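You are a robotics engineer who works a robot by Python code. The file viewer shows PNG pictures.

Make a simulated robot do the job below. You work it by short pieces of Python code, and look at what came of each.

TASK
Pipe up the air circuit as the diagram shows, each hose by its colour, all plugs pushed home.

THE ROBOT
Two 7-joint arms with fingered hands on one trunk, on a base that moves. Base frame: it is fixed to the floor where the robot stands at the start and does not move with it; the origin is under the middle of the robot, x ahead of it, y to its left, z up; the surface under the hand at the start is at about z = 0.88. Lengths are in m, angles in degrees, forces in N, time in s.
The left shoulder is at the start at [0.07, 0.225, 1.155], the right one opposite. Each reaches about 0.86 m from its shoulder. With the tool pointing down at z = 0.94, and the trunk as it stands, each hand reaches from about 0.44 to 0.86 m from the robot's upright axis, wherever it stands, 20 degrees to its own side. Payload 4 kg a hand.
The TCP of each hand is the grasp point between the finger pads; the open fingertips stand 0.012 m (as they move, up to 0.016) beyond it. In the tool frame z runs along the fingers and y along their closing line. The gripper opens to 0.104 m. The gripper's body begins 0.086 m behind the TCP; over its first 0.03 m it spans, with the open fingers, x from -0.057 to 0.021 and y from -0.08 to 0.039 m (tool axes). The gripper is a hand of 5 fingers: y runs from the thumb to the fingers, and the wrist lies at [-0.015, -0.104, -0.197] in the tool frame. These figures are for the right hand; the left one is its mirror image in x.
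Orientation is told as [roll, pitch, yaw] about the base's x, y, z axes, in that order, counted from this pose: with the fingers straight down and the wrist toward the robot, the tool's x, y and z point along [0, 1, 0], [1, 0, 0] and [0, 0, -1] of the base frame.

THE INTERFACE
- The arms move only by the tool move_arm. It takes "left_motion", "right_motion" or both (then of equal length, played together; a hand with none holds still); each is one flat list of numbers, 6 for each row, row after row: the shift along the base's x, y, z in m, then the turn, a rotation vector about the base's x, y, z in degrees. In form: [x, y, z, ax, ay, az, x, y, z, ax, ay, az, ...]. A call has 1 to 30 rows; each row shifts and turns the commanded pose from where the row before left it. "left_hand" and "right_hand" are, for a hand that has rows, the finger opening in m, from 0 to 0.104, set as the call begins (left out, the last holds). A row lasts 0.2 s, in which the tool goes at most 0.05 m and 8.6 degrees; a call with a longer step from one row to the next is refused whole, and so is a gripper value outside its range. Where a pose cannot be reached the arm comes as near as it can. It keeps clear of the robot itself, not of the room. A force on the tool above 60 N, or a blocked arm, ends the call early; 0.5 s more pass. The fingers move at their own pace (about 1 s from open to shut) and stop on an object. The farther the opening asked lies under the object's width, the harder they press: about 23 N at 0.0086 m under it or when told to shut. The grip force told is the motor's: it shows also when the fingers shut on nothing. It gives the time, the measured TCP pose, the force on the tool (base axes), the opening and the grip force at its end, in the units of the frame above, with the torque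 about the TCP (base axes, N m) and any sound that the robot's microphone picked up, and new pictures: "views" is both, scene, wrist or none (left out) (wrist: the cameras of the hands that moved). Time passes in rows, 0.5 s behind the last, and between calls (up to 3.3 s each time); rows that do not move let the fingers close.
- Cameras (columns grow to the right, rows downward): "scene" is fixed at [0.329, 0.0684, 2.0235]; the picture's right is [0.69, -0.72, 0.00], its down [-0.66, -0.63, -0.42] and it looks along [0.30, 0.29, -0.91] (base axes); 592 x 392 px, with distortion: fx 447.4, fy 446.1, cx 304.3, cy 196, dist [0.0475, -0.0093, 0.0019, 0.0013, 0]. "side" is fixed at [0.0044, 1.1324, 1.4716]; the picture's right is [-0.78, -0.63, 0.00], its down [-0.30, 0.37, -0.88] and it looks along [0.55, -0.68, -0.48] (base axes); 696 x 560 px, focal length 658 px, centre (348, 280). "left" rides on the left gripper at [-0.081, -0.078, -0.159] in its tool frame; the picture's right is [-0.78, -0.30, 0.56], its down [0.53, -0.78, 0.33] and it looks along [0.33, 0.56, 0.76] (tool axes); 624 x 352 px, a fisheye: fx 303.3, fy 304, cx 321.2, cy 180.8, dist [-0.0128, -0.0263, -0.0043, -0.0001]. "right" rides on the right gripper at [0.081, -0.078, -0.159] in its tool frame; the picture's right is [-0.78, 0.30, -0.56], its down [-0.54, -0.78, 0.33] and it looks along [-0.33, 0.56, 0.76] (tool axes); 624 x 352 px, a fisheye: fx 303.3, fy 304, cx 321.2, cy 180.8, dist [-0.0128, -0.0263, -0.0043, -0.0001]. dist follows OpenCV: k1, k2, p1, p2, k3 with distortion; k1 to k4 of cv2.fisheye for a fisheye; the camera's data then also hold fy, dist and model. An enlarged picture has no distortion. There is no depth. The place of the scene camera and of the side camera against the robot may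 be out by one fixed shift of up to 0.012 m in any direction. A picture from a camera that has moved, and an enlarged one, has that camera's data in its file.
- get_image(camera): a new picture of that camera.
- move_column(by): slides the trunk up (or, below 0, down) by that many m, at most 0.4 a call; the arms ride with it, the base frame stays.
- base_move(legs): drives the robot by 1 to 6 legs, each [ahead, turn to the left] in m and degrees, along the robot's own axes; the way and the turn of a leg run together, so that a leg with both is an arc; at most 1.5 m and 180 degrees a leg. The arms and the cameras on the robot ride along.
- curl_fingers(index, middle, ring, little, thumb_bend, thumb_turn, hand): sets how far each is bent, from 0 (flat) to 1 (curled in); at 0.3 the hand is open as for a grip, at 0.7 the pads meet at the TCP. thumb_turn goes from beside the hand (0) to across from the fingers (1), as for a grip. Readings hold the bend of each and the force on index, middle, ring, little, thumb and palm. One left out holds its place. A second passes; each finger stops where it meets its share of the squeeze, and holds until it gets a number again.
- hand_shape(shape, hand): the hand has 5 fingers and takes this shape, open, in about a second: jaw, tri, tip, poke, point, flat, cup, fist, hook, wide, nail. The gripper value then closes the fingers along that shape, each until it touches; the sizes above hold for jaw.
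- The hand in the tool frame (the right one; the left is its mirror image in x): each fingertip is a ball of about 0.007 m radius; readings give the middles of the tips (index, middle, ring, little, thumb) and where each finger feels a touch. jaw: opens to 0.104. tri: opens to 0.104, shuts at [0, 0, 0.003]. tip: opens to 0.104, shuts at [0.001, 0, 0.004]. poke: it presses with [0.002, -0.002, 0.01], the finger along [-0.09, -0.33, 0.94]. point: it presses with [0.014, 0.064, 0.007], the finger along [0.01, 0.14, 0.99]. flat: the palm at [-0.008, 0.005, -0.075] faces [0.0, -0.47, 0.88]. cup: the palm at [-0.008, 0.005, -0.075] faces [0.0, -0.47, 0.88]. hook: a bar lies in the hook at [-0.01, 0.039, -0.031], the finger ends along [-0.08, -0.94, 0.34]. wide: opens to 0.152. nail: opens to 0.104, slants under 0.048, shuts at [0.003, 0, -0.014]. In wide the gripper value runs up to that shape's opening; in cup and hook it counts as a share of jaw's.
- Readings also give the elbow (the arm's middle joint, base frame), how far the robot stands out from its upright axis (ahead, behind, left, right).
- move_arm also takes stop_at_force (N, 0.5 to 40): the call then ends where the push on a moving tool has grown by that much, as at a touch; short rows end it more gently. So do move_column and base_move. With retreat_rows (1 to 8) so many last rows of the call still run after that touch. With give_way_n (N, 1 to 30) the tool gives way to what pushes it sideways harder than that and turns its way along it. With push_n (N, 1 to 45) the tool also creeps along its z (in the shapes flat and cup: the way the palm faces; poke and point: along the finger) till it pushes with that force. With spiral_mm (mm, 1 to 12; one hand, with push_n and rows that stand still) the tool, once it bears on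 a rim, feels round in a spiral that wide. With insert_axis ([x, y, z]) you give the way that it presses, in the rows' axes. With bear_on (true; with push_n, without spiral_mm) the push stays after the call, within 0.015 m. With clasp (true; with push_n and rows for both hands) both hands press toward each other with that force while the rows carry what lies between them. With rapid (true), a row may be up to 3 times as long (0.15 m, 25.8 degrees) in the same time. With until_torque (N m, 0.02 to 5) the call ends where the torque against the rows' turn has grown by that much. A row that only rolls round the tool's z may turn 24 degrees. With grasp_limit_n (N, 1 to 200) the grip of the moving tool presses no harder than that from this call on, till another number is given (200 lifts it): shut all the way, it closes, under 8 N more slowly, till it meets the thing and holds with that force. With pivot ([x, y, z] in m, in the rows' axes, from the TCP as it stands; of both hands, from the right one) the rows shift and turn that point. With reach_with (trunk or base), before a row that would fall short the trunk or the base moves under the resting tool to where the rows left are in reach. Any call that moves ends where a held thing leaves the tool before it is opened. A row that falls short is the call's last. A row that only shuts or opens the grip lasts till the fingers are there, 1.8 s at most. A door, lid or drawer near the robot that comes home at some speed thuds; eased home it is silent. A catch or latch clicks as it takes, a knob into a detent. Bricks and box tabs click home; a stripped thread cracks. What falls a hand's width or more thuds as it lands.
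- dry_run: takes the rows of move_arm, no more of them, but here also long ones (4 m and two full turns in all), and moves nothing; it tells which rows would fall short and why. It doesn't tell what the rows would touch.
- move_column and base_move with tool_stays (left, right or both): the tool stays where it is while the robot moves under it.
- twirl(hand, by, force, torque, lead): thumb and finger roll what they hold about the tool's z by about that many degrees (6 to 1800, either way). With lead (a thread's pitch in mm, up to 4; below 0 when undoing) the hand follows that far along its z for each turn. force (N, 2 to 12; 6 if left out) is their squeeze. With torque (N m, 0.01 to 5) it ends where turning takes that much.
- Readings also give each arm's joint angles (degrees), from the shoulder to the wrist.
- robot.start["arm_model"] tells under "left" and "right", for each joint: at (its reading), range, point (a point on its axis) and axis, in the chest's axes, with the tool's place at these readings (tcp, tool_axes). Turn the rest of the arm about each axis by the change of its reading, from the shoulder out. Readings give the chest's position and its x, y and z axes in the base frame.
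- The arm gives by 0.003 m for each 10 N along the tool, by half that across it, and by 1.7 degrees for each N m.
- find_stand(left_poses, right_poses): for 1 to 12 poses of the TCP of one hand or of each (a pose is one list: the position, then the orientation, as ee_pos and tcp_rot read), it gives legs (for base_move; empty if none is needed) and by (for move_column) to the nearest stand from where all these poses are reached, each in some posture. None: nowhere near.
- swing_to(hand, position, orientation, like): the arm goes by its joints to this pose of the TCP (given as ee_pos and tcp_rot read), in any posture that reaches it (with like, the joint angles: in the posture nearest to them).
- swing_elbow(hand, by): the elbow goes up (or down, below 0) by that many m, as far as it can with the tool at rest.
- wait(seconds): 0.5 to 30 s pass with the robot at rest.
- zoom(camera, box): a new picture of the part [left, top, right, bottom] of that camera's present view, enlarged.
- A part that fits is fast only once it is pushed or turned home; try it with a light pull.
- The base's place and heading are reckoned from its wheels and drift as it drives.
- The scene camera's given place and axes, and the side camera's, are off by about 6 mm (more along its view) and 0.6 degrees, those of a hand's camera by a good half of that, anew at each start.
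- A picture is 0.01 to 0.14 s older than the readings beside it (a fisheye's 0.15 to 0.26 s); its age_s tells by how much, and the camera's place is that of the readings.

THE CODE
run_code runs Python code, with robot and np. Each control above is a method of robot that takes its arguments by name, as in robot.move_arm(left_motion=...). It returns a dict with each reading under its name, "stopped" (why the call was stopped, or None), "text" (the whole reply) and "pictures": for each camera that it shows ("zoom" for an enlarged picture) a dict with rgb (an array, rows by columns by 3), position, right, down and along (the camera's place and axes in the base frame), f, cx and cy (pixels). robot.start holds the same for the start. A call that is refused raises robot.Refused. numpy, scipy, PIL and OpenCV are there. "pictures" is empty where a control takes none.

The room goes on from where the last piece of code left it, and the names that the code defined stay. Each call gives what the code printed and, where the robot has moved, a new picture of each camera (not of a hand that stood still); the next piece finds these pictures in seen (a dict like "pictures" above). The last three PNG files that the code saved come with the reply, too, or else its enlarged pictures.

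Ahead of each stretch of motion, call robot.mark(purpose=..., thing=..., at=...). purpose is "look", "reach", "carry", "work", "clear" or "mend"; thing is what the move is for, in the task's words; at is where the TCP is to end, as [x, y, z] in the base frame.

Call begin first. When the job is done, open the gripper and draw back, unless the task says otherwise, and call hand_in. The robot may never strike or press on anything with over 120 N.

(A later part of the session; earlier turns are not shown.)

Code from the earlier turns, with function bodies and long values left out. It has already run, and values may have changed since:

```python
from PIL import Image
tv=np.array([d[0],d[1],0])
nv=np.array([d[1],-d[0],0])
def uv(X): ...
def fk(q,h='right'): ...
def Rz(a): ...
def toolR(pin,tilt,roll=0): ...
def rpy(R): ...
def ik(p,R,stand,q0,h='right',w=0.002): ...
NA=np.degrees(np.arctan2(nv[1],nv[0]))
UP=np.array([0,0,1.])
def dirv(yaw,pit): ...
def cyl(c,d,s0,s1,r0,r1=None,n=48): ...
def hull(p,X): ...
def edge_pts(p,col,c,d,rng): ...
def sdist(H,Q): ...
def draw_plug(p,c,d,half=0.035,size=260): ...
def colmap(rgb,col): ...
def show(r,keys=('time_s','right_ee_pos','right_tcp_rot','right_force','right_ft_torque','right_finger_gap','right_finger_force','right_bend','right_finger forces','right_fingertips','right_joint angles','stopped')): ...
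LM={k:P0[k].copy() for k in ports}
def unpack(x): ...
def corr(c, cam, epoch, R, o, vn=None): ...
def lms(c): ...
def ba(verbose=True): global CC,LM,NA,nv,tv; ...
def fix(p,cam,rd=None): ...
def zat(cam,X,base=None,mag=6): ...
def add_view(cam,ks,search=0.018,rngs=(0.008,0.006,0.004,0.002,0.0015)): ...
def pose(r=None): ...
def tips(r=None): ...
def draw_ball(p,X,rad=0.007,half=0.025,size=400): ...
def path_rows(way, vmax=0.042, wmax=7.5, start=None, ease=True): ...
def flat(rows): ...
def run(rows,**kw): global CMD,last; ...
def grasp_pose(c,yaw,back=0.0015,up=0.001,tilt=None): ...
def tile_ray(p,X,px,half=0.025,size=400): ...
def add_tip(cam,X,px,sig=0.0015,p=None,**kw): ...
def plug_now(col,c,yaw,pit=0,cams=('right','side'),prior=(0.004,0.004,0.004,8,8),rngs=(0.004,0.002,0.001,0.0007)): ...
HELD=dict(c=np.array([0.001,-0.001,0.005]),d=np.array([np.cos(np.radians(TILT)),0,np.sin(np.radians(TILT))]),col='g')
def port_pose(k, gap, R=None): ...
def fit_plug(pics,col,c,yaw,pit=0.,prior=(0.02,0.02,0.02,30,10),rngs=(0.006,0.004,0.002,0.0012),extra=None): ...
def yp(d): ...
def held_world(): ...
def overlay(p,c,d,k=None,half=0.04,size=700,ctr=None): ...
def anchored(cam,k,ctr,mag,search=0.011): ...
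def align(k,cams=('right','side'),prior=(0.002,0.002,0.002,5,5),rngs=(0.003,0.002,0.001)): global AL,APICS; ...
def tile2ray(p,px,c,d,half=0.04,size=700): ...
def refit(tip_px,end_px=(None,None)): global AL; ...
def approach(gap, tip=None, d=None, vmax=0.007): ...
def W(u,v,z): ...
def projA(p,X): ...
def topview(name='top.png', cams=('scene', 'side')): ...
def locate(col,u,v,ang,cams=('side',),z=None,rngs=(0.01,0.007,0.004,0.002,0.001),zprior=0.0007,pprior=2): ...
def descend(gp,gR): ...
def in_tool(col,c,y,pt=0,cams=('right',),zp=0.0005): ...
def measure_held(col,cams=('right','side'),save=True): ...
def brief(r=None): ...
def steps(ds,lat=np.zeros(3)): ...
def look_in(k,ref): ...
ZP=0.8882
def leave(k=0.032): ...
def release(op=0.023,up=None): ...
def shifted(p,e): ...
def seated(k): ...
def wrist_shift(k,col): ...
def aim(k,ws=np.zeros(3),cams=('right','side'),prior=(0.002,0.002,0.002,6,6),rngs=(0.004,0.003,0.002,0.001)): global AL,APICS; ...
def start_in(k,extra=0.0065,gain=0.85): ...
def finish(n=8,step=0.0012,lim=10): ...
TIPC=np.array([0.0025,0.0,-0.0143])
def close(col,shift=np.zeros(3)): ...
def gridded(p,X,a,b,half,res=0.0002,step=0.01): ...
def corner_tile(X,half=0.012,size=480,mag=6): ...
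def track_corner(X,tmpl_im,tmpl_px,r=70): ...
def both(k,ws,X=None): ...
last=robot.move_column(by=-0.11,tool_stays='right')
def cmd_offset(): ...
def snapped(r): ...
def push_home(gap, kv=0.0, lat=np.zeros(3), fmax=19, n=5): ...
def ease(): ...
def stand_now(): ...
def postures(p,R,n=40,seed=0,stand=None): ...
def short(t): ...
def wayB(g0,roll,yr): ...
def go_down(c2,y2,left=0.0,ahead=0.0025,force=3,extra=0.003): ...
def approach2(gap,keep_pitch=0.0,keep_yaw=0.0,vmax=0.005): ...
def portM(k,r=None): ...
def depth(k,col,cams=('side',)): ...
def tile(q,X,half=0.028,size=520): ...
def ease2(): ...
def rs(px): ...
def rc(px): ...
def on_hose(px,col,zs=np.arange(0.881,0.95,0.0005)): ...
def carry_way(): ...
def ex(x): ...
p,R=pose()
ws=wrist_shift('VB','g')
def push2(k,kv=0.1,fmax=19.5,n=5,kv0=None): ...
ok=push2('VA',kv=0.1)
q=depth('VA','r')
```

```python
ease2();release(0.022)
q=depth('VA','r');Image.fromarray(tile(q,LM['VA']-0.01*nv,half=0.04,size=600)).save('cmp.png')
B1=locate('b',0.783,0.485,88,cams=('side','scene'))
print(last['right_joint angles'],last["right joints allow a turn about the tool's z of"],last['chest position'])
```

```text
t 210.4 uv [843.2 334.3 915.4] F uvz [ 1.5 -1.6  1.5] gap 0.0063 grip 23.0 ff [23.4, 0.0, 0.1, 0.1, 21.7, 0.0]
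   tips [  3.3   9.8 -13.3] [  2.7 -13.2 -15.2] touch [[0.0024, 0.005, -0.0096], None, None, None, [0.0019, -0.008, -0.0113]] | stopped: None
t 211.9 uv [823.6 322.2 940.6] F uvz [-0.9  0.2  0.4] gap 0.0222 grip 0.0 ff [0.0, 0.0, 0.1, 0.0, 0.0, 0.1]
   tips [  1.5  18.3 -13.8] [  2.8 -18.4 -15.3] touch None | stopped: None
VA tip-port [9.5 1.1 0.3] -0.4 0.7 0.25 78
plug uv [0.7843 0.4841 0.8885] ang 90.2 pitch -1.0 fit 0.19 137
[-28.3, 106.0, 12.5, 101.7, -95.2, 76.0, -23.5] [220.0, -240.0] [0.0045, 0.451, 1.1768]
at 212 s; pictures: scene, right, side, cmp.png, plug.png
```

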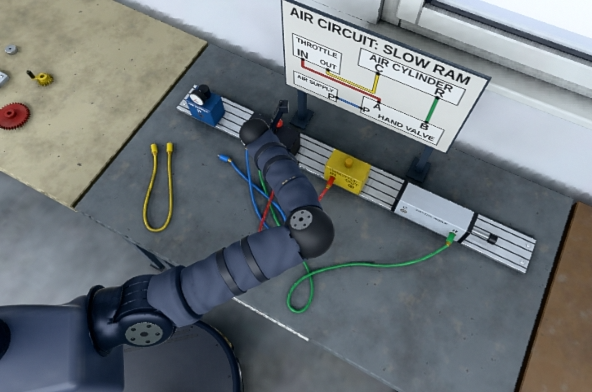

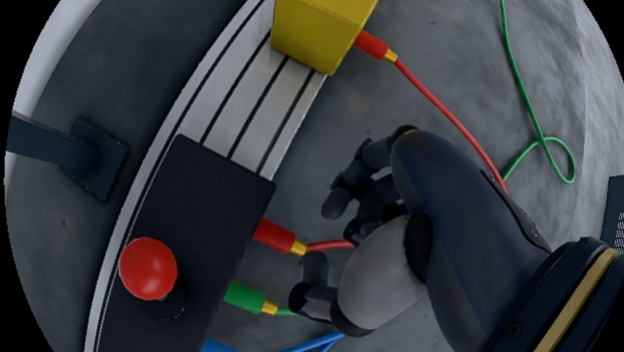

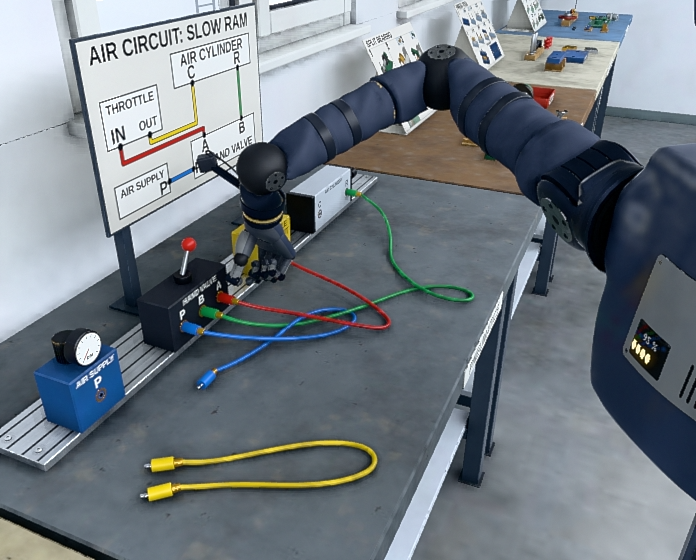

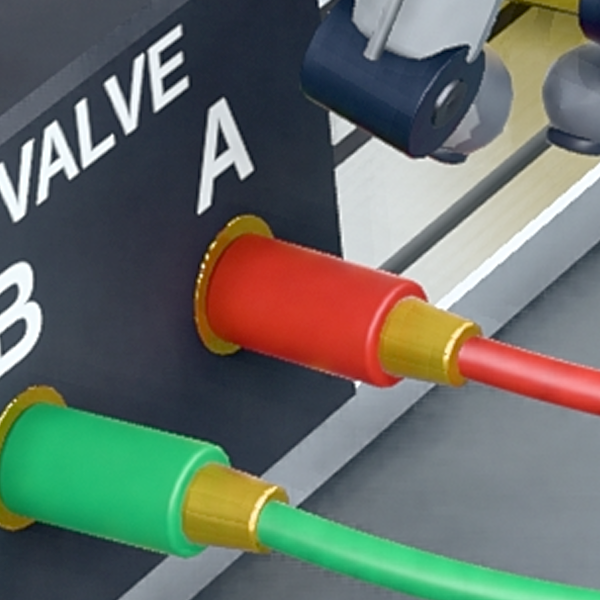

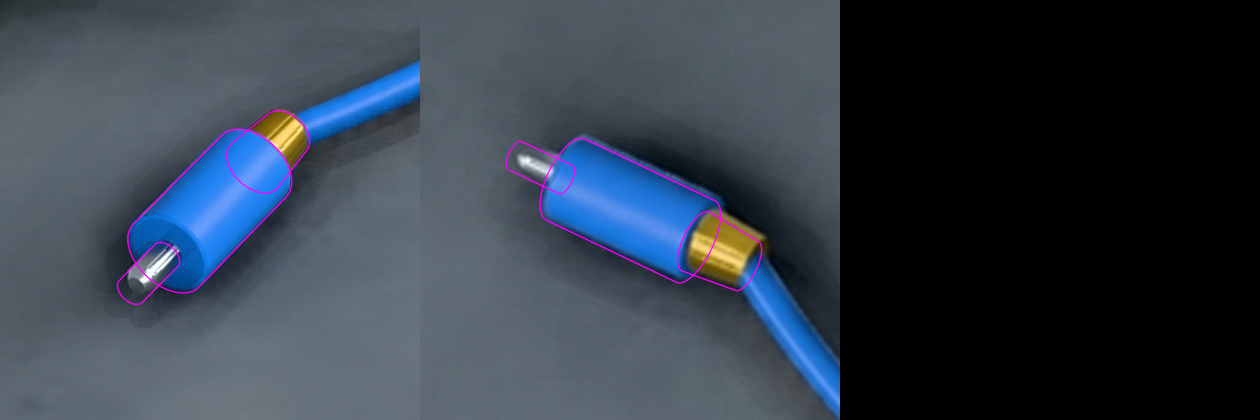

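```python
c2,y2,p2=B1;c2=c2.copy();c2[2]=ZP
pg,Rg=grasp_pose(c2,y2-6,tilt=8)
CMD=list(pose())
way=[(W(0.785,0.37,0.958),toolR(NA+22,10,18)),(W(0.775,0.465,0.94),toolR(NA+68,8,5)),(pg+0.026*UP,Rg)]
rows=path_rows(way);print(len(rows),short(robot.dry_run(right_motion=flat(np.r_[rows,[[0,0,-0.028,0,0,0]]]))['text']))
Rs=toolR(NA,9,0);ps=LM['SP']-0.0133*nv-Rs@TIPC
full=way+[(pg,Rg),(pg+0.04*UP,Rg),(W(0.79,0.58,0.925),toolR(NA+25,9,0)),(ps-0.02*nv,Rs),(ps+0.008*nv,Rs)]
rr=path_rows(full,vmax=0.06,wmax=12,ease=False);print(len(rr));print(robot.dry_run(right_motion=flat(rr))['text'][:400])
for x in sorted(postures(ps,Rs,n=20),key=lambda x:-x[2])[:5]: print(x)
for x in sorted(postures(pg,Rg,n=20),key=lambda x:-x[2])[:5]: print(x)
```

```text
14 OK
16
right hand would fall short: row 13, 14, 15, 16 (row 13: joint 1, 2 at its end (1 is at the shoulder); short by 0.015 m and 9.0 degrees; another posture of the arm reaches the last pose; with reach_with the robot looks for a place from which the rows are in reach)
right fingertips at the last pose, as now bent (base frame): [[0.653, 0.801, 0.927], [0.632, 0.818, 0.959], [0.614, 0.815, 0.965], [0.6
(array([  93,   13, -125,   34,  -86,  101,  -30]), array([0.62, 0.47, 1.18]), 14)
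(array([  90,   15, -112,   34,   82, -105,  150]), array([0.62, 0.46, 1.17]), 10)
(array([ 94, -13, 131,  34,  16,  85, -53]), array([0.54, 0.56, 1.19]), 10)
(array([  92,  -14,  123,   34, -156,  -86,  125]), array([0.53, 0.56, 1.18]), 8)
(array([ 71, -11,  38,  34, 103, 107, -65]), array([0.54, 0.54, 1.08]), 8)
(array([ 48,  68, -60, 112,  36, -79,  94]), array([0.61, 0.15, 1.09]), 32)
(array([  95,   68, -117,  112,   43,  -67,  109]), array([0.63, 0.16, 1.18]), 30)
(array([  66,   70,  -82,  112, -141,   75,  -80]), array([0.62, 0.15, 1.13]), 23)
(array([ 104,   66, -127,  112,   44,  -65,  112]), array([0.63, 0.17, 1.2 ]), 20)
(array([ 16,  34,  -4, 112,  11, -96,  57]), array([0.52, 0.23, 0.92]), 19)
at 212 s; pictures: scene, side
```

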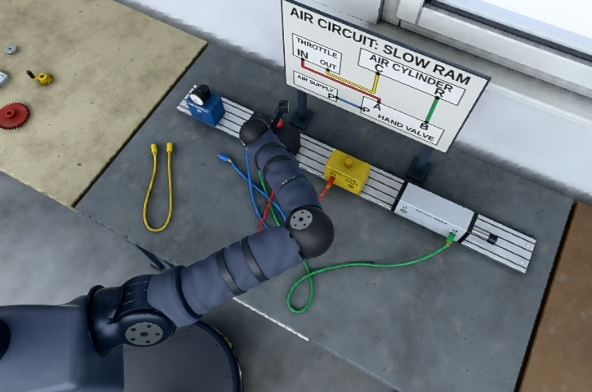

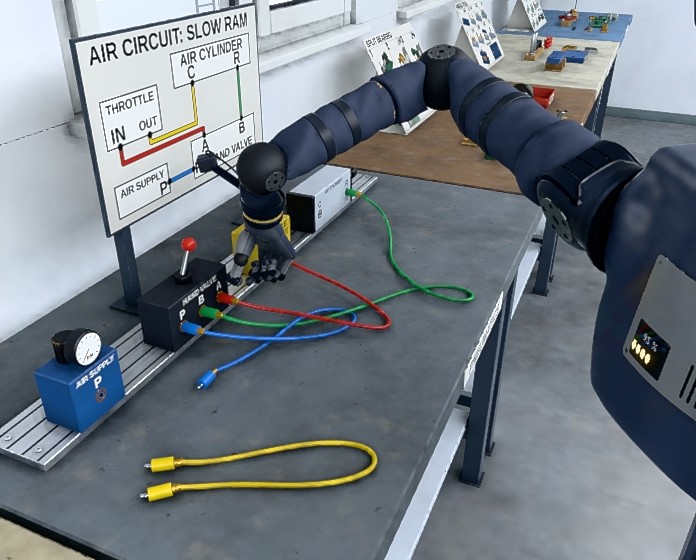

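```python
for rl in (15,25,32,40):
    Rs=toolR(NA,9,rl);ps=LM['SP']-0.0133*nv-Rs@TIPC
    full=way+[(pg,Rg),(pg+0.04*UP,Rg),(W(0.79,0.58,0.925),toolR(NA+25,9,rl*0.8)),(ps-0.02*nv,Rs),(ps+0.012*nv,Rs)]
    rr=path_rows(full,vmax=0.04,wmax=8,ease=False);print(rl,len(rr),robot.dry_run(right_motion=flat(rr))['text'].split('\n')[0][:200])
    for x in sorted(postures(ps,Rs,n=24),key=lambda x:x[0][0])[:4]: print('   ',x)
t=robot.dry_run(right_motion=flat(rows));print(t.keys())
```

```text
15 25 right hand would fall short: row 21, 22, 23, 24, 25 (row 21: joint 1, 2 at its end (1 is at the shoulder); short by 0.005 m and 3.0 degrees; another posture of the arm reaches the last pose; with reac
    (array([ 63,  -9,  28,  53, 125, 109, -71]), array([0.53, 0.53, 1.04]), 6)
    (array([ 64, -12,  34,  53, 118, 107, -72]), array([0.52, 0.54, 1.05]), 8)
    (array([  78,   28,  -72,   53, -123,  109,  -26]), array([0.64, 0.39, 1.12]), 6)
    (array([  80,   28,  -79,   53, -117,  106,  -24]), array([0.65, 0.39, 1.13]), 9)
25 25 right hand would fall short: row 23, 24, 25 (row 23: joint 1, 2 at its end (1 is at the shoulder); short by 0.013 m and 6.0 degrees; another posture of the arm reaches the last pose; with reach_with t
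    (array([ 61, -11,  33,  62, 129, 108, -74]), array([0.52, 0.53, 1.03]), 7)
    (array([ 64, -15,  42,  62, 120, 103, -77]), array([0.51, 0.55, 1.05]), 8)
    (array([ 67, -18,  51,  62, 112,  99, -80]), array([0.5 , 0.56, 1.07]), 5)
    (array([  71,   33,  -61,   62, -125,  106,  -25]), array([0.65, 0.36, 1.09]), 9)
32 25 right hand would fall short: row 24, 25 (row 24: joint 1, 2 at its end (1 is at the shoulder); short by 0.01 m and 4.0 degrees; another posture of the arm reaches the last pose; with reach_with the ro
    (array([ 57,  -8,  30,  67, 140, 110, -73]), array([0.52, 0.52, 1.02]), 5)
    (array([ 59, -11,  35,  67, 135, 107, -76]), array([0.52, 0.53, 1.02]), 8)
    (array([ 60, -11,  36,  67, 134, 107, -76]), array([0.52, 0.53, 1.03]), 8)
    (array([ 67, -18,  53,  67, 117,  98, -83]), array([0.5 , 0.56, 1.06]), 5)
40 26 right hand would fall short: row 26 (row 26: joint 1, 2 at its end (1 is at the shoulder); short by 0.008 m and 0.0 degrees; another posture of the arm reaches the last pose; with reach_with the robot
    (array([  63,   39,  -50,   72, -122,   98,  -23]), array([0.64, 0.31, 1.07]), 17)
    (array([ 63, -16,  50,  72, 129, 101, -83]), array([0.5 , 0.55, 1.04]), 7)
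    (array([  65,   41,  -55,   72, -119,   95,  -22]), array([0.65, 0.31, 1.08]), 20)
    (array([ 68, -20,  59,  72, 121,  97, -87]), array([0.5 , 0.57, 1.07]), 3)
dict_keys(['stopped', 'text', 'every row is in reach', 'right fingertips at the last pose, as now bent (base frame)', 'pictures'])
at 212 s; pictures: scene, side
```

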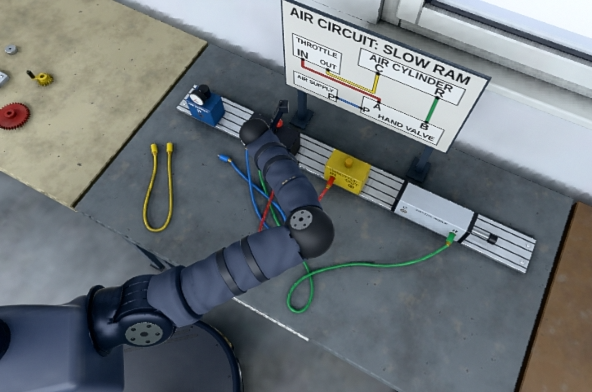

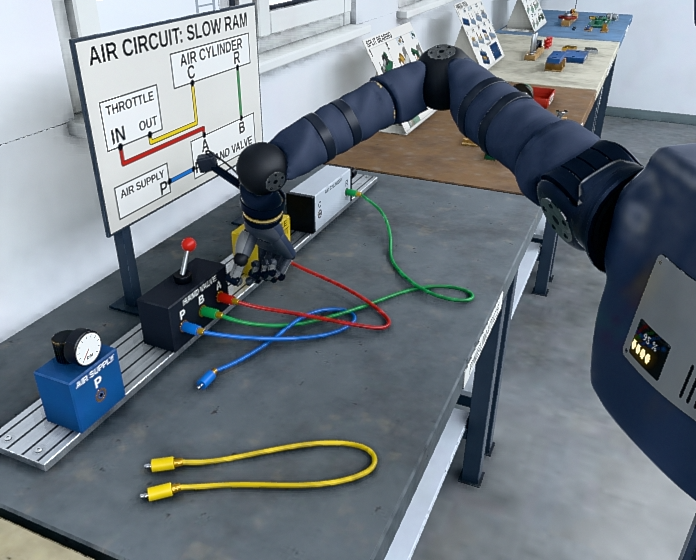

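```python
st=stand_now();q0=np.array(last['right_joint angles'])
def fkw(q,st):
    a,b,j=fk(q);Rb=Rz(st[2]);o=np.array([st[0],st[1],st[3]]);return Rb@a+o,Rb@b,Rb@j[3]+o
def sweep(q0,q1,st):
    for t in np.linspace(0,1,11):
        p,R,el=fkw(q0+(q1-q0)*t,st)
        pts=np.array([[0.002,0.02,-0.006],[0.002,-0.02,-0.006],[0.01,0.055,-0.03],[0.01,0.06,-0.07],[-0.045,0.015,-0.035],[0,-0.05,-0.02]])@R.T+p
        U=np.array([uv(x) for x in pts])
        print(round(t,1),'tcp',np.round(uv(p),3),'cam',np.round(uv(p+R@np.array([0.081,-0.078,-0.159])),2),'elbow',np.round(uv(el),2),'max u',round(U[:,0].max(),3),'min z',round(U[:,2].min(),3))
ph=pg+0.05*UP
for seed in ([66,70,-82,112,-141,75,-80],[50,72,-62,112,-150,85,-75],[85,68,-105,112,-135,68,-75]):
    q1,e,m=ik(ph,Rg,st,np.array(seed,float),w=0.00002);print(np.round(q1),e,m);sweep(q0,q1,st)
```

```text
[  71.   71.  -79.  114. -136.   80.  -84.] 7.981837645449479e-08 28.34562711483335
0.0 tcp [0.823 0.321 0.94 ] cam [0.87 0.32 1.13] elbow [0.58 0.1  1.25] max u 0.826 min z 0.937
0.1 tcp [0.821 0.301 0.935] cam [0.86 0.31 1.13] elbow [0.57 0.09 1.24] max u 0.83 min z 0.933
0.2 tcp [0.817 0.291 0.926] cam [0.86 0.3  1.12] elbow [0.56 0.07 1.22] max u 0.832 min z 0.924
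0.3 tcp [0.811 0.292 0.915] cam [0.85 0.31 1.1 ] elbow [0.56 0.06 1.2 ] max u 0.833 min z 0.913
0.4 tcp [0.805 0.303 0.903] cam [0.84 0.33 1.09] elbow [0.56 0.06 1.18] max u 0.834 min z 0.901
0.5 tcp [0.799 0.323 0.893] cam [0.83 0.36 1.08] elbow [0.56 0.07 1.17] max u 0.838 min z 0.892
0.6 tcp [0.794 0.351 0.888] cam [0.81 0.39 1.08] elbow [0.57 0.08 1.15] max u 0.843 min z 0.887
0.7 tcp [0.79  0.383 0.888] cam [0.79 0.43 1.08] elbow [0.58 0.09 1.14] max u 0.847 min z 0.888
0.8 tcp [0.787 0.417 0.894] cam [0.77 0.47 1.08] elbow [0.59 0.11 1.13] max u 0.849 min z 0.896
0.9 tcp [0.785 0.451 0.906] cam [0.74 0.51 1.09] elbow [0.6  0.13 1.13] max u 0.848 min z 0.91
1.0 tcp [0.784 0.482 0.925] cam [0.71 0.55 1.09] elbow [0.62 0.15 1.14] max u 0.844 min z 0.931
[  59.   70.  -64.  114. -138.   83.  -87.] 3.689868865184778e-07 26.20722447526046
0.0 tcp [0.823 0.321 0.94 ] cam [0.87 0.32 1.13] elbow [0.58 0.1  1.25] max u 0.826 min z 0.937
0.1 tcp [0.821 0.303 0.935] cam [0.86 0.31 1.13] elbow [0.57 0.09 1.24] max u 0.83 min z 0.933
0.2 tcp [0.817 0.294 0.927] cam [0.86 0.31 1.12] elbow [0.56 0.07 1.22] max u 0.833 min z 0.925
0.3 tcp [0.812 0.295 0.917] cam [0.85 0.32 1.11] elbow [0.56 0.07 1.2 ] max u 0.835 min z 0.915
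0.4 tcp [0.806 0.304 0.906] cam [0.84 0.33 1.1 ] elbow [0.56 0.06 1.18] max u 0.837 min z 0.905
0.5 tcp [0.801 0.323 0.897] cam [0.83 0.36 1.09] elbow [0.56 0.07 1.16] max u 0.842 min z 0.896
0.6 tcp [0.796 0.348 0.892] cam [0.81 0.39 1.08] elbow [0.57 0.08 1.14] max u 0.846 min z 0.892
0.7 tcp [0.792 0.378 0.891] cam [0.79 0.43 1.08] elbow [0.57 0.09 1.13] max u 0.85 min z 0.892
0.8 tcp [0.789 0.412 0.896] cam [0.77 0.47 1.08] elbow [0.59 0.1  1.12] max u 0.852 min z 0.899
0.9 tcp [0.786 0.447 0.907] cam [0.74 0.51 1.09] elbow [0.6  0.12 1.12] max u 0.85 min z 0.912
1.0 tcp [0.784 0.482 0.925] cam [0.71 0.55 1.09] elbow [0.61 0.15 1.12] max u 0.844 min z 0.931
[  86.   72.  -96.  114. -133.   76.  -81.] 3.089096378023281e-08 29.58773549144709
0.0 tcp [0.823 0.321 0.94 ] cam [0.87 0.32 1.13] elbow [0.58 0.1  1.25] max u 0.826 min z 0.937
0.1 tcp [0.821 0.298 0.935] cam [0.86 0.3  1.12] elbow [0.57 0.08 1.24] max u 0.829 min z 0.932
0.2 tcp [0.816 0.288 0.924] cam [0.86 0.3  1.11] elbow [0.56 0.07 1.22] max u 0.83 min z 0.922
0.3 tcp [0.809 0.29  0.91 ] cam [0.85 0.3  1.1 ] elbow [0.55 0.06 1.2 ] max u 0.829 min z 0.908
0.4 tcp [0.802 0.304 0.897] cam [0.84 0.33 1.09] elbow [0.55 0.06 1.18] max u 0.83 min z 0.895
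0.5 tcp [0.795 0.328 0.886] cam [0.83 0.36 1.08] elbow [0.56 0.07 1.17] max u 0.834 min z 0.884
0.6 tcp [0.789 0.358 0.881] cam [0.81 0.4  1.07] elbow [0.57 0.08 1.15] max u 0.839 min z 0.88
0.7 tcp [0.785 0.392 0.882] cam [0.79 0.44 1.07] elbow [0.58 0.09 1.14] max u 0.843 min z 0.882
0.8 tcp [0.782 0.426 0.89 ] cam [0.77 0.48 1.08] elbow [0.59 0.11 1.14] max u 0.846 min z 0.891
0.9 tcp [0.782 0.457 0.904] cam [0.74 0.52 1.08] elbow [0.61 0.13 1.15] max u 0.846 min z 0.908
1.0 tcp [0.784 0.482 0.925] cam [0.71 0.55 1.09] elbow [0.62 0.15 1.17] max u 0.844 min z 0.931
at 212 s; pictures: none, as the robot has not moved
```

```python
robot.mark(purpose='reach',thing='second plug of the blue hose',at=flat(pg))
last=robot.swing_elbow(hand='right',by=-0.11);print(last['right_joint angles'],last['right_elbow'],last['stopped']);CMD=list(pose())
rows=path_rows(way);print(len(rows),short(robot.dry_run(right_motion=flat(np.r_[rows,[[0,0,-0.028,0,0,0]]]))['text']))
for rl in (0,12,22,32):
    Rs=toolR(NA,9,rl);ps=LM['SP']-0.0133*nv-Rs@TIPC
    full=way+[(pg,Rg),(pg+0.04*UP,Rg),(W(0.79,0.58,0.925),toolR(NA+25,9,rl*0.8)),(ps-0.02*nv,Rs),(ps+0.012*nv,Rs)]
    rr=path_rows(full,vmax=0.04,wmax=8,ease=False);print(rl,len(rr),robot.dry_run(right_motion=flat(rr))['text'].split('\n')[0][:200])
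```

```text
[-48.3, 97.5, 41.4, 101.8, -102.2, 86.8, -25.3] [0.5293, 0.2461, 1.1965] None
14 OK
0 25 right hand would fall short: row 20, 21, 22, 23, 24, 25 (row 20: joint 1, 2 at its end (1 is at the shoulder); short by 0.011 m and 6.0 degrees; another posture of the arm reaches the last pose; with 
12 25 right hand would fall short: row 21, 22, 23, 24, 25 (row 21: joint 1, 2 at its end (1 is at the shoulder); short by 0.008 m and 4.0 degrees; another posture of the arm reaches the last pose; with reac
22 25 right hand would fall short: row 23, 24, 25 (row 23: joint 1, 2 at its end (1 is at the shoulder); short by 0.014 m and 7.0 degrees; another posture of the arm reaches the last pose; with reach_with t
32 25 right hand would fall short: row 24, 25 (row 24: joint 1, 2 at its end (1 is at the shoulder); short by 0.007 m and 2.0 degrees; another posture of the arm reaches the last pose; with reach_with the r
at 213 s; pictures: scene, side
```

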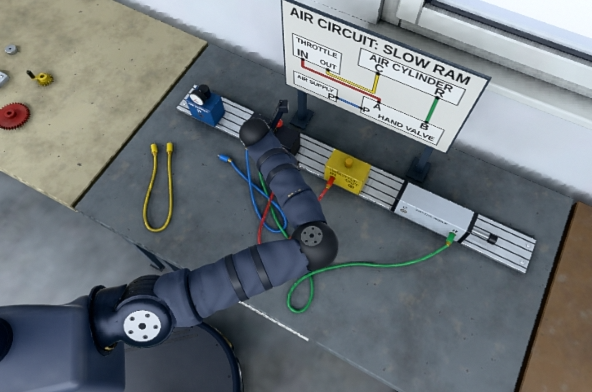

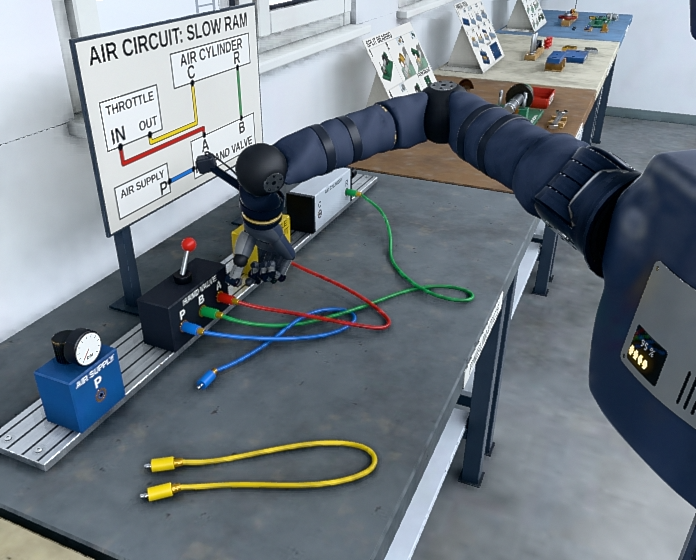

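```python
st=stand_now();q0=np.array(last['right_joint angles'])
HP=np.array([[0.002,0.02,-0.006],[0.002,-0.02,-0.006],[0.01,0.055,-0.03],[0.01,0.06,-0.07],[-0.045,0.015,-0.035],[-0.012,0.03,-0.012],[-0.028,0.022,-0.019],[0,-0.05,-0.015]])
def clear(q0,q1,st,verbose=False):
    worst=1
    for t in np.linspace(0,1,21):
        p,R,el=fkw(q0+(q1-q0)*t,st);U=np.array([uv(x) for x in HP@R.T+p])
        # ground under the hand: hoses and plugs rise toward the rail, blocks behind u=0.85
        g=np.where(U[:,0]>0.848,0.975,np.where(U[:,0]>0.78,0.936,0.92));c=(U[:,2]-g).min();worst=min(worst,c)
        if verbose and round(t*20)%2==0: print(round(t,1),np.round(uv(p),3),'cam',np.round(uv(p+R@np.array([0.081,-0.078,-0.159])),2),'el',np.round(uv(el),2),'maxu',round(U[:,0].max(),3),'clear',round(c,3))
    return worst
for (u_,v_,z_,an,rl) in [(0.775,0.47,0.97,70,5),(0.76,0.46,1.0,60,8),(0.76,0.42,0.99,45,12),(0.74,0.44,0.98,50,10),(0.77,0.47,1.02,75,5)]:
    Rt=toolR(NA+an,8,rl);q1,e,m=ik(W(u_,v_,z_),Rt,st,np.array([62,75,-70,114,-135,85,-75.]),w=0.00002)
    print((u_,v_,z_,an),np.round(q1),round(e,4),round(m),round(clear(q0,q1,st),3))
p,R=pose()
for (u_,v_,z_,an,rl) in [(0.78,0.36,0.98,15,22),(0.77,0.39,0.99,30,18)]:
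    qa,e,m=ik(W(u_,v_,z_),toolR(NA+an,10,rl),st,q0,w=0.00002);print('via',np.round(qa))
    for zt in (0.955,0.975):
        q1,e,m=ik(W(0.778,0.48,zt),toolR(NA+80,8,0),st,np.array([62,75,-70,114,-135,85,-75.]),w=0.00002);print(zt,np.round(q1),round(clear(qa,q1,st),3))
```

```text
(0.775, 0.47, 0.97, 70) [  72.   69.  -68.  114. -127.   97.  -77.] 0.0 18 -0.021
(0.76, 0.46, 1.0, 60) [  69.   67.  -59.  115. -123.  108.  -71.] 0.0 7 -0.006
(0.76, 0.42, 0.99, 45) [  81.   74.  -75.  114. -115.  105.  -57.] 0.0 10 -0.003
(0.74, 0.44, 0.98, 50) [  68.   70.  -62.  118. -120.  110.  -58.] 0.0 5 -0.009
(0.77, 0.47, 1.02, 75) [  70.   69.  -56.  115. -124.  102.  -86.] 0.0 13 0.001
via [-45. 100.  44. 109. -99.  93. -34.]
0.955 [  69.   70.  -70.  116. -134.   89.  -83.] -0.008
0.975 [  67.   69.  -63.  116. -133.   93.  -86.] 0.005
via [ -43.  105.   42.  112. -100.   91.  -42.]
0.955 [  69.   70.  -70.  116. -134.   89.  -83.] -0.002
0.975 [  67.   69.  -63.  116. -133.   93.  -86.] 0.012
at 213 s; pictures: none, as the robot has not moved
```

```python
CMD=list(pose())
via=(W(0.765,0.39,0.995),toolR(NA+30,10,18));rows=path_rows([via],ease=False);print(len(rows),short(robot.dry_run(right_motion=flat(rows))['text']))
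run(rows,right_hand=0.022);qa=np.array(last['right_joint angles']);print(qa);st=stand_now()
pt,Rt=W(0.778,0.482,0.975),Rg
q1,e,m=ik(pt,Rt,st,np.array([62,72,-62,115,-135,90,-85.]),w=0.00002);cl=clear(qa,q1,st,True);print(np.round(q1),e,m,cl)
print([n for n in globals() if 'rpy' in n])
```

```text
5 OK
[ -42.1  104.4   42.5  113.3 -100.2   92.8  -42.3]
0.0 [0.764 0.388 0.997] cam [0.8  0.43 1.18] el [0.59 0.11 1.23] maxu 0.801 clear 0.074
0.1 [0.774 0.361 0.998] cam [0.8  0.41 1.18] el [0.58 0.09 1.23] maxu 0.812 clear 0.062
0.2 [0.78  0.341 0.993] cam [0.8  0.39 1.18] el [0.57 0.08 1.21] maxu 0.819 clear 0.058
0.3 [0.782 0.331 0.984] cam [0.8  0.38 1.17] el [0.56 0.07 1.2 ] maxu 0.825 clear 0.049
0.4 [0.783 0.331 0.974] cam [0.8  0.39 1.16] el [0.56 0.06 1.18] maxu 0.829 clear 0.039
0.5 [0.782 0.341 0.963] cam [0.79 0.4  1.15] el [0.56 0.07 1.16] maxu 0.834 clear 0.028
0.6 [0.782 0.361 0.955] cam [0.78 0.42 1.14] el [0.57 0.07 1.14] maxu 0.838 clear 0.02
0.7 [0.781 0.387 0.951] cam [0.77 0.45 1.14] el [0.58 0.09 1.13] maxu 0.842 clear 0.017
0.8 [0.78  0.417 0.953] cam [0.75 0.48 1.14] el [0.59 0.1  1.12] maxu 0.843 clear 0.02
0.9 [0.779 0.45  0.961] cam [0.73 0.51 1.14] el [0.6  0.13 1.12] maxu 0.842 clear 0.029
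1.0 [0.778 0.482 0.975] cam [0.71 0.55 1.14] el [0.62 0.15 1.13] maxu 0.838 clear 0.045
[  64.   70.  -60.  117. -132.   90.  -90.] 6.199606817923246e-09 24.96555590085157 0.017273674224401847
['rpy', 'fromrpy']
at 215 s; pictures: scene, right, side
```

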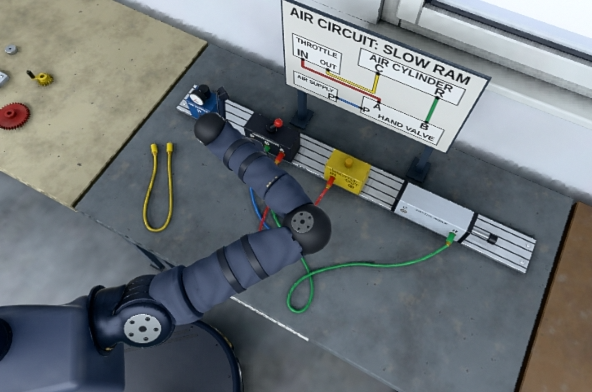

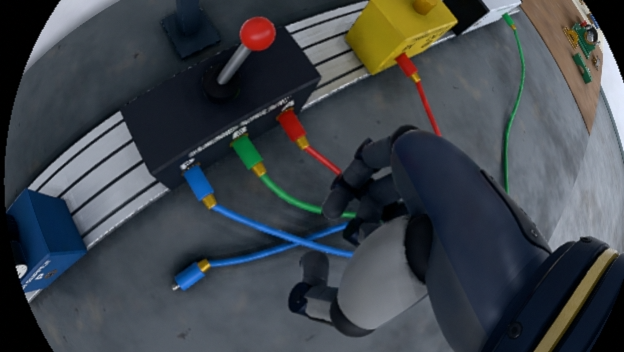

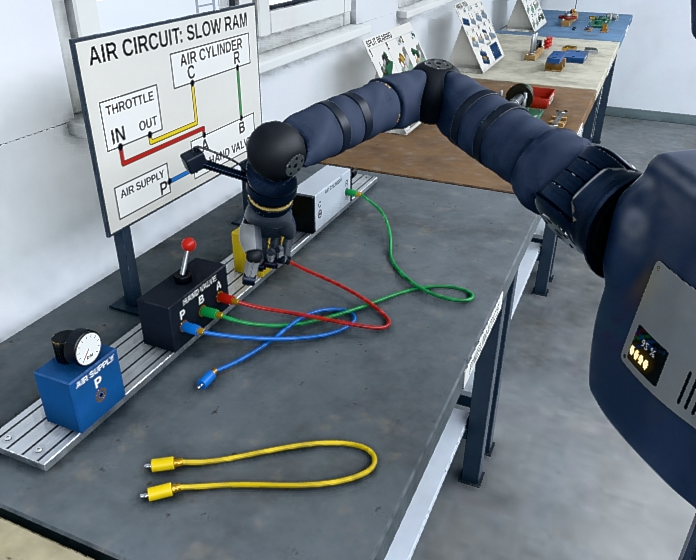

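```python
print(rpy(pose()[1]),last['right_tcp_rot'])
pt=W(0.772,0.482,0.975);q1,e,m=ik(pt,Rg,st,q1,w=0.00002);print(clear(qa,q1,st))
last=robot.swing_to(hand='right',position=flat(pt),orientation=[float(x) for x in rpy(Rg)],like=[float(x) for x in q1]);brief();print(last['right_joint angles'],last['chest position']);CMD=list(pose())
for rl in (0,12,22,32):
    Rs=toolR(NA,9,rl);ps=LM['SP']-0.0133*nv-Rs@TIPC
    full=[(pg,Rg),(pg+0.04*UP,Rg),(W(0.79,0.58,0.925),toolR(NA+25,9,rl*0.8)),(ps-0.02*nv,Rs),(ps+0.012*nv,Rs)]
    rr=path_rows(full,vmax=0.04,wmax=8,ease=False);print(rl,len(rr),robot.dry_run(right_motion=flat(rr))['text'].split('\n')[0][:200])
```

```text
[  9.9  17.7 -43.8] [9.9, 17.7, -43.8]
0.016821237035074876
t 218.9 uv [771.3 482.5 976.3] F uvz [-1.  -0.4 -0.3] gap 0.0222 grip 0.0 ff [0.1, 0.0, 0.0, 0.0, 0.0, 0.1]
   tips [  2.6  19.3 -14. ] [  2.8 -18.4 -15.3] touch None | stopped: None
[68.1, 71.3, -64.6, 117.8, -131.0, 89.5, -89.0] [0.0046, 0.4511, 1.1688]
0 15 every row is in reach
12 16 every row is in reach
22 16 every row is in reach
32 16 every row is in reach
at 219 s; pictures: scene, right, side
```

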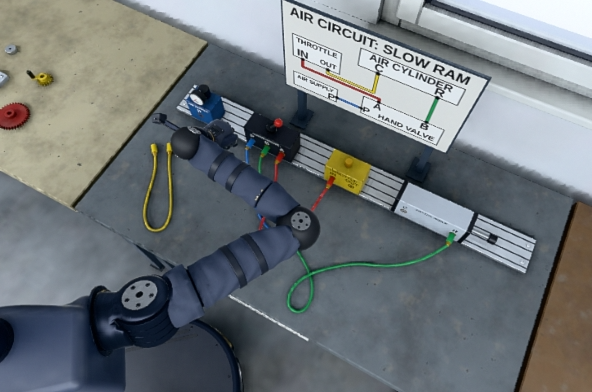

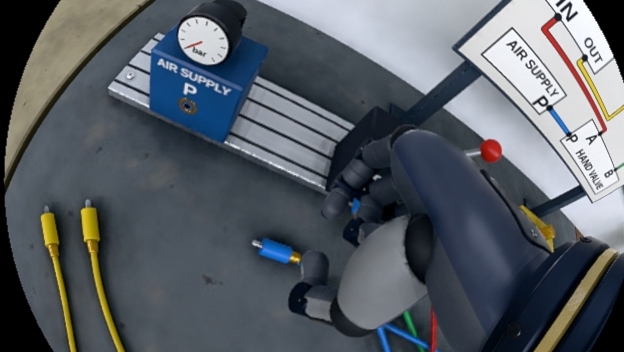

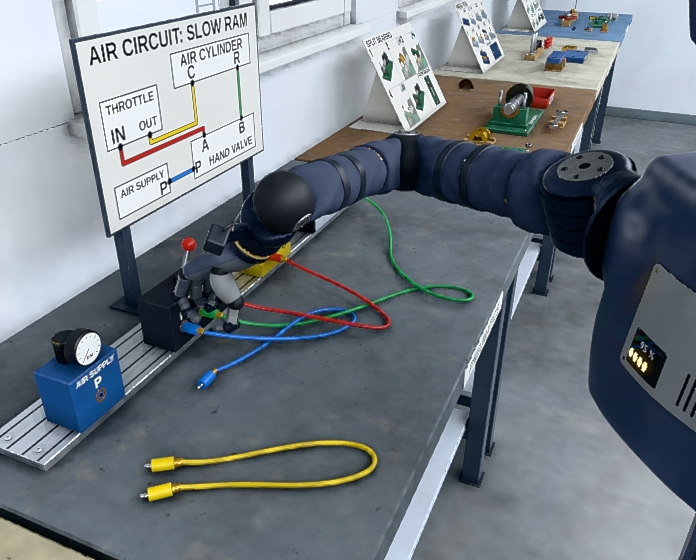

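```python
rows=path_rows([(pg+0.026*UP,Rg)],vmax=0.03);run(rows);brief()
c3,y3=in_tool('b',c2,y2)
q=zat('side',c2+0.03*UP+0.02*nv-0.03*tv,mag=4);Image.fromarray((255*(q['rgb']/255.)**0.75).astype(np.uint8)).save('sd.png')
q=zat('scene',c2+0.03*UP+0.02*nv-0.03*tv,mag=6);Image.fromarray((255*(q['rgb']/255.)**0.75).astype(np.uint8)).save('sc.png')
```

```text
t 220.3 uv [785.2 481.3 899.1] F uvz [-0.2 -0.4  0.5] gap 0.0222 grip 0.2 ff [0.0, 0.0, 0.0, 0.0, 0.1, 0.0]
   tips [  2.6  19.3 -14. ] [  2.8 -18.4 -15.3] touch None | stopped: None
plug from tip middle (ahead,left,up) mm [  3.9   2.5 -25.7] yaw vs hand 8.1 fit 0.11 64
at 220 s; pictures: scene, right, side, plug.png, sd.png, sc.png
```

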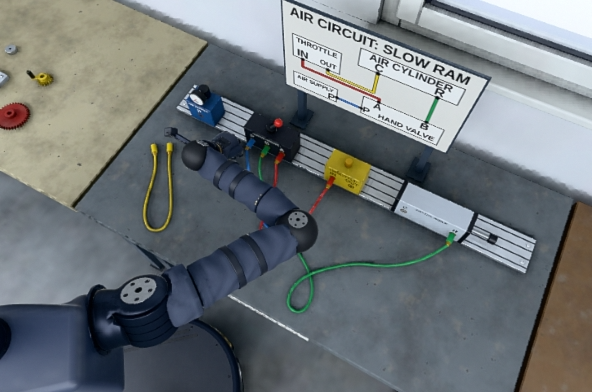

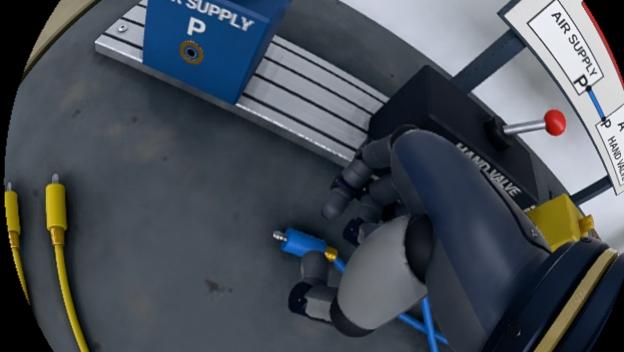

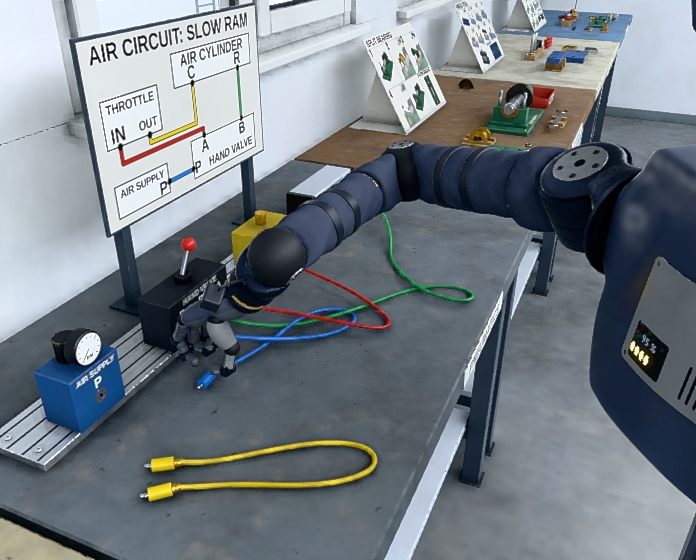

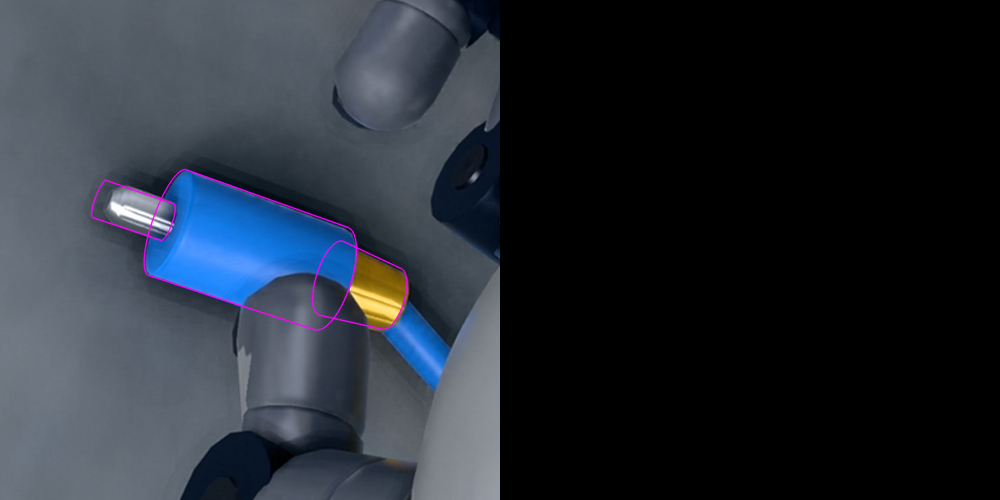

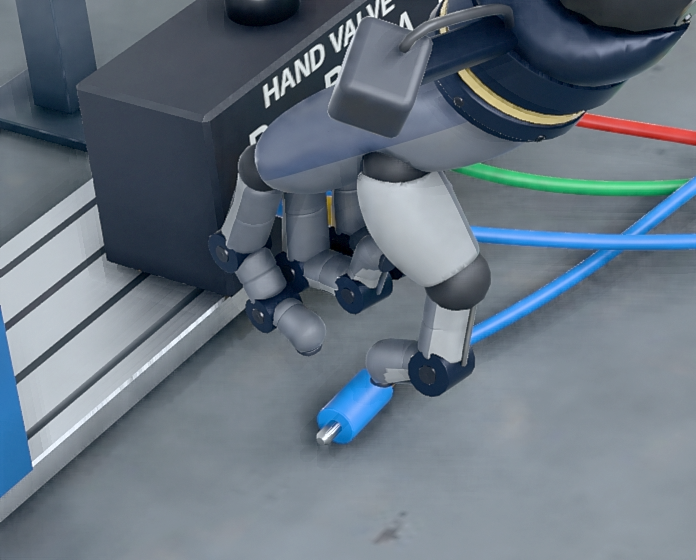

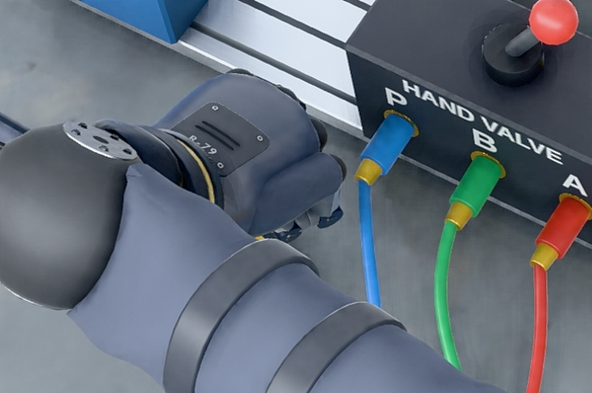

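```python
go_down(c3,y3,ahead=0.002)
c4,y4=in_tool('b',c3,y3,cams=('right','side'))
print([np.round(uv(t)*1000,1) for t in tips()])
```

```text
t 222.7 uv [782.  483.1 872.5] F uvz [0.3 0.4 1.7] gap 0.0227 grip 0.1 ff [0.1, 0.9, 0.1, 0.0, 0.1, 0.1]
   tips [  2.6  19.3 -14. ] [  2.3 -19.1 -15. ] touch [None, [-0.01, 0.0063, -0.0227], None, None, None] | stopped: stopped in row 8 (right hand): the force on the tool changed by as much as was asked; the commanded pose now lies on the row's line, as far along as the tool got
plug from tip middle (ahead,left,up) mm [ 0.9 -1.9  1.5] yaw vs hand 5.8 fit 0.25 136
[array([801.2, 481.9, 886.8]), array([763. , 485.3, 887.6])]
at 223 s; pictures: scene, right, side, plug.png
```

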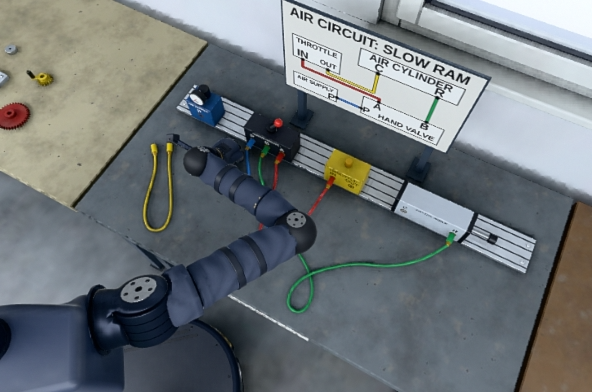

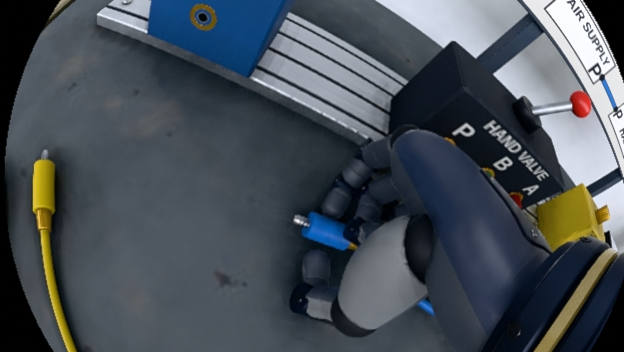

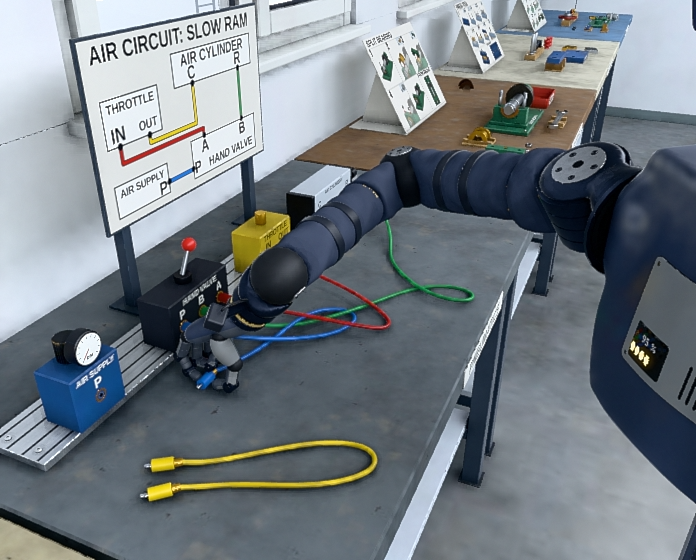

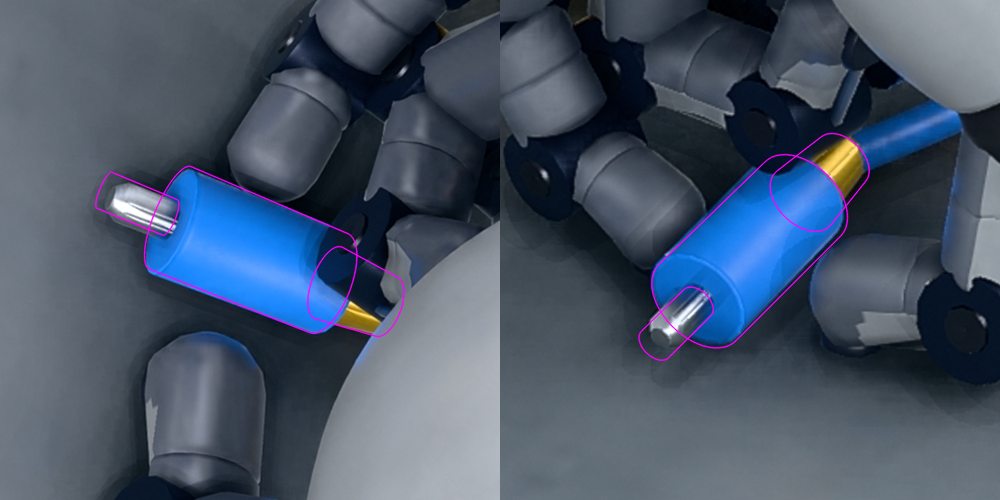

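```python
close('b',shift=0.0012*nv-0.001*tv+0.0002*UP)
measure_held('b')
```

```text
t 224.4 uv [782.8 482.3 872.9] F uvz [-0.1  0.2  0.3] gap 0.0092 grip 23.1 ff [18.9, 0.0, 0.0, 0.0, 18.9, 0.0]
   tips [  3.4  10.9 -13.6] [  2.7 -12.1 -15.9] touch [[0.0036, 0.0069, -0.0139], None, None, None, [0.004, -0.0083, -0.0164]] | stopped: None
held {'c': array([ 0.0036,  0.001 , -0.015 ]), 'd': array([ 0.9838, -0.0907,  0.1544]), 'col': 'b'} pitch -1.2 fit 0.16 62
held {'c': array([ 0.0034,  0.0005, -0.0152]), 'd': array([ 0.9805, -0.1215,  0.1547]), 'col': 'b'} pitch -1.3 fit 0.25 126
at 225 s; pictures: scene, right, side, held.png
```

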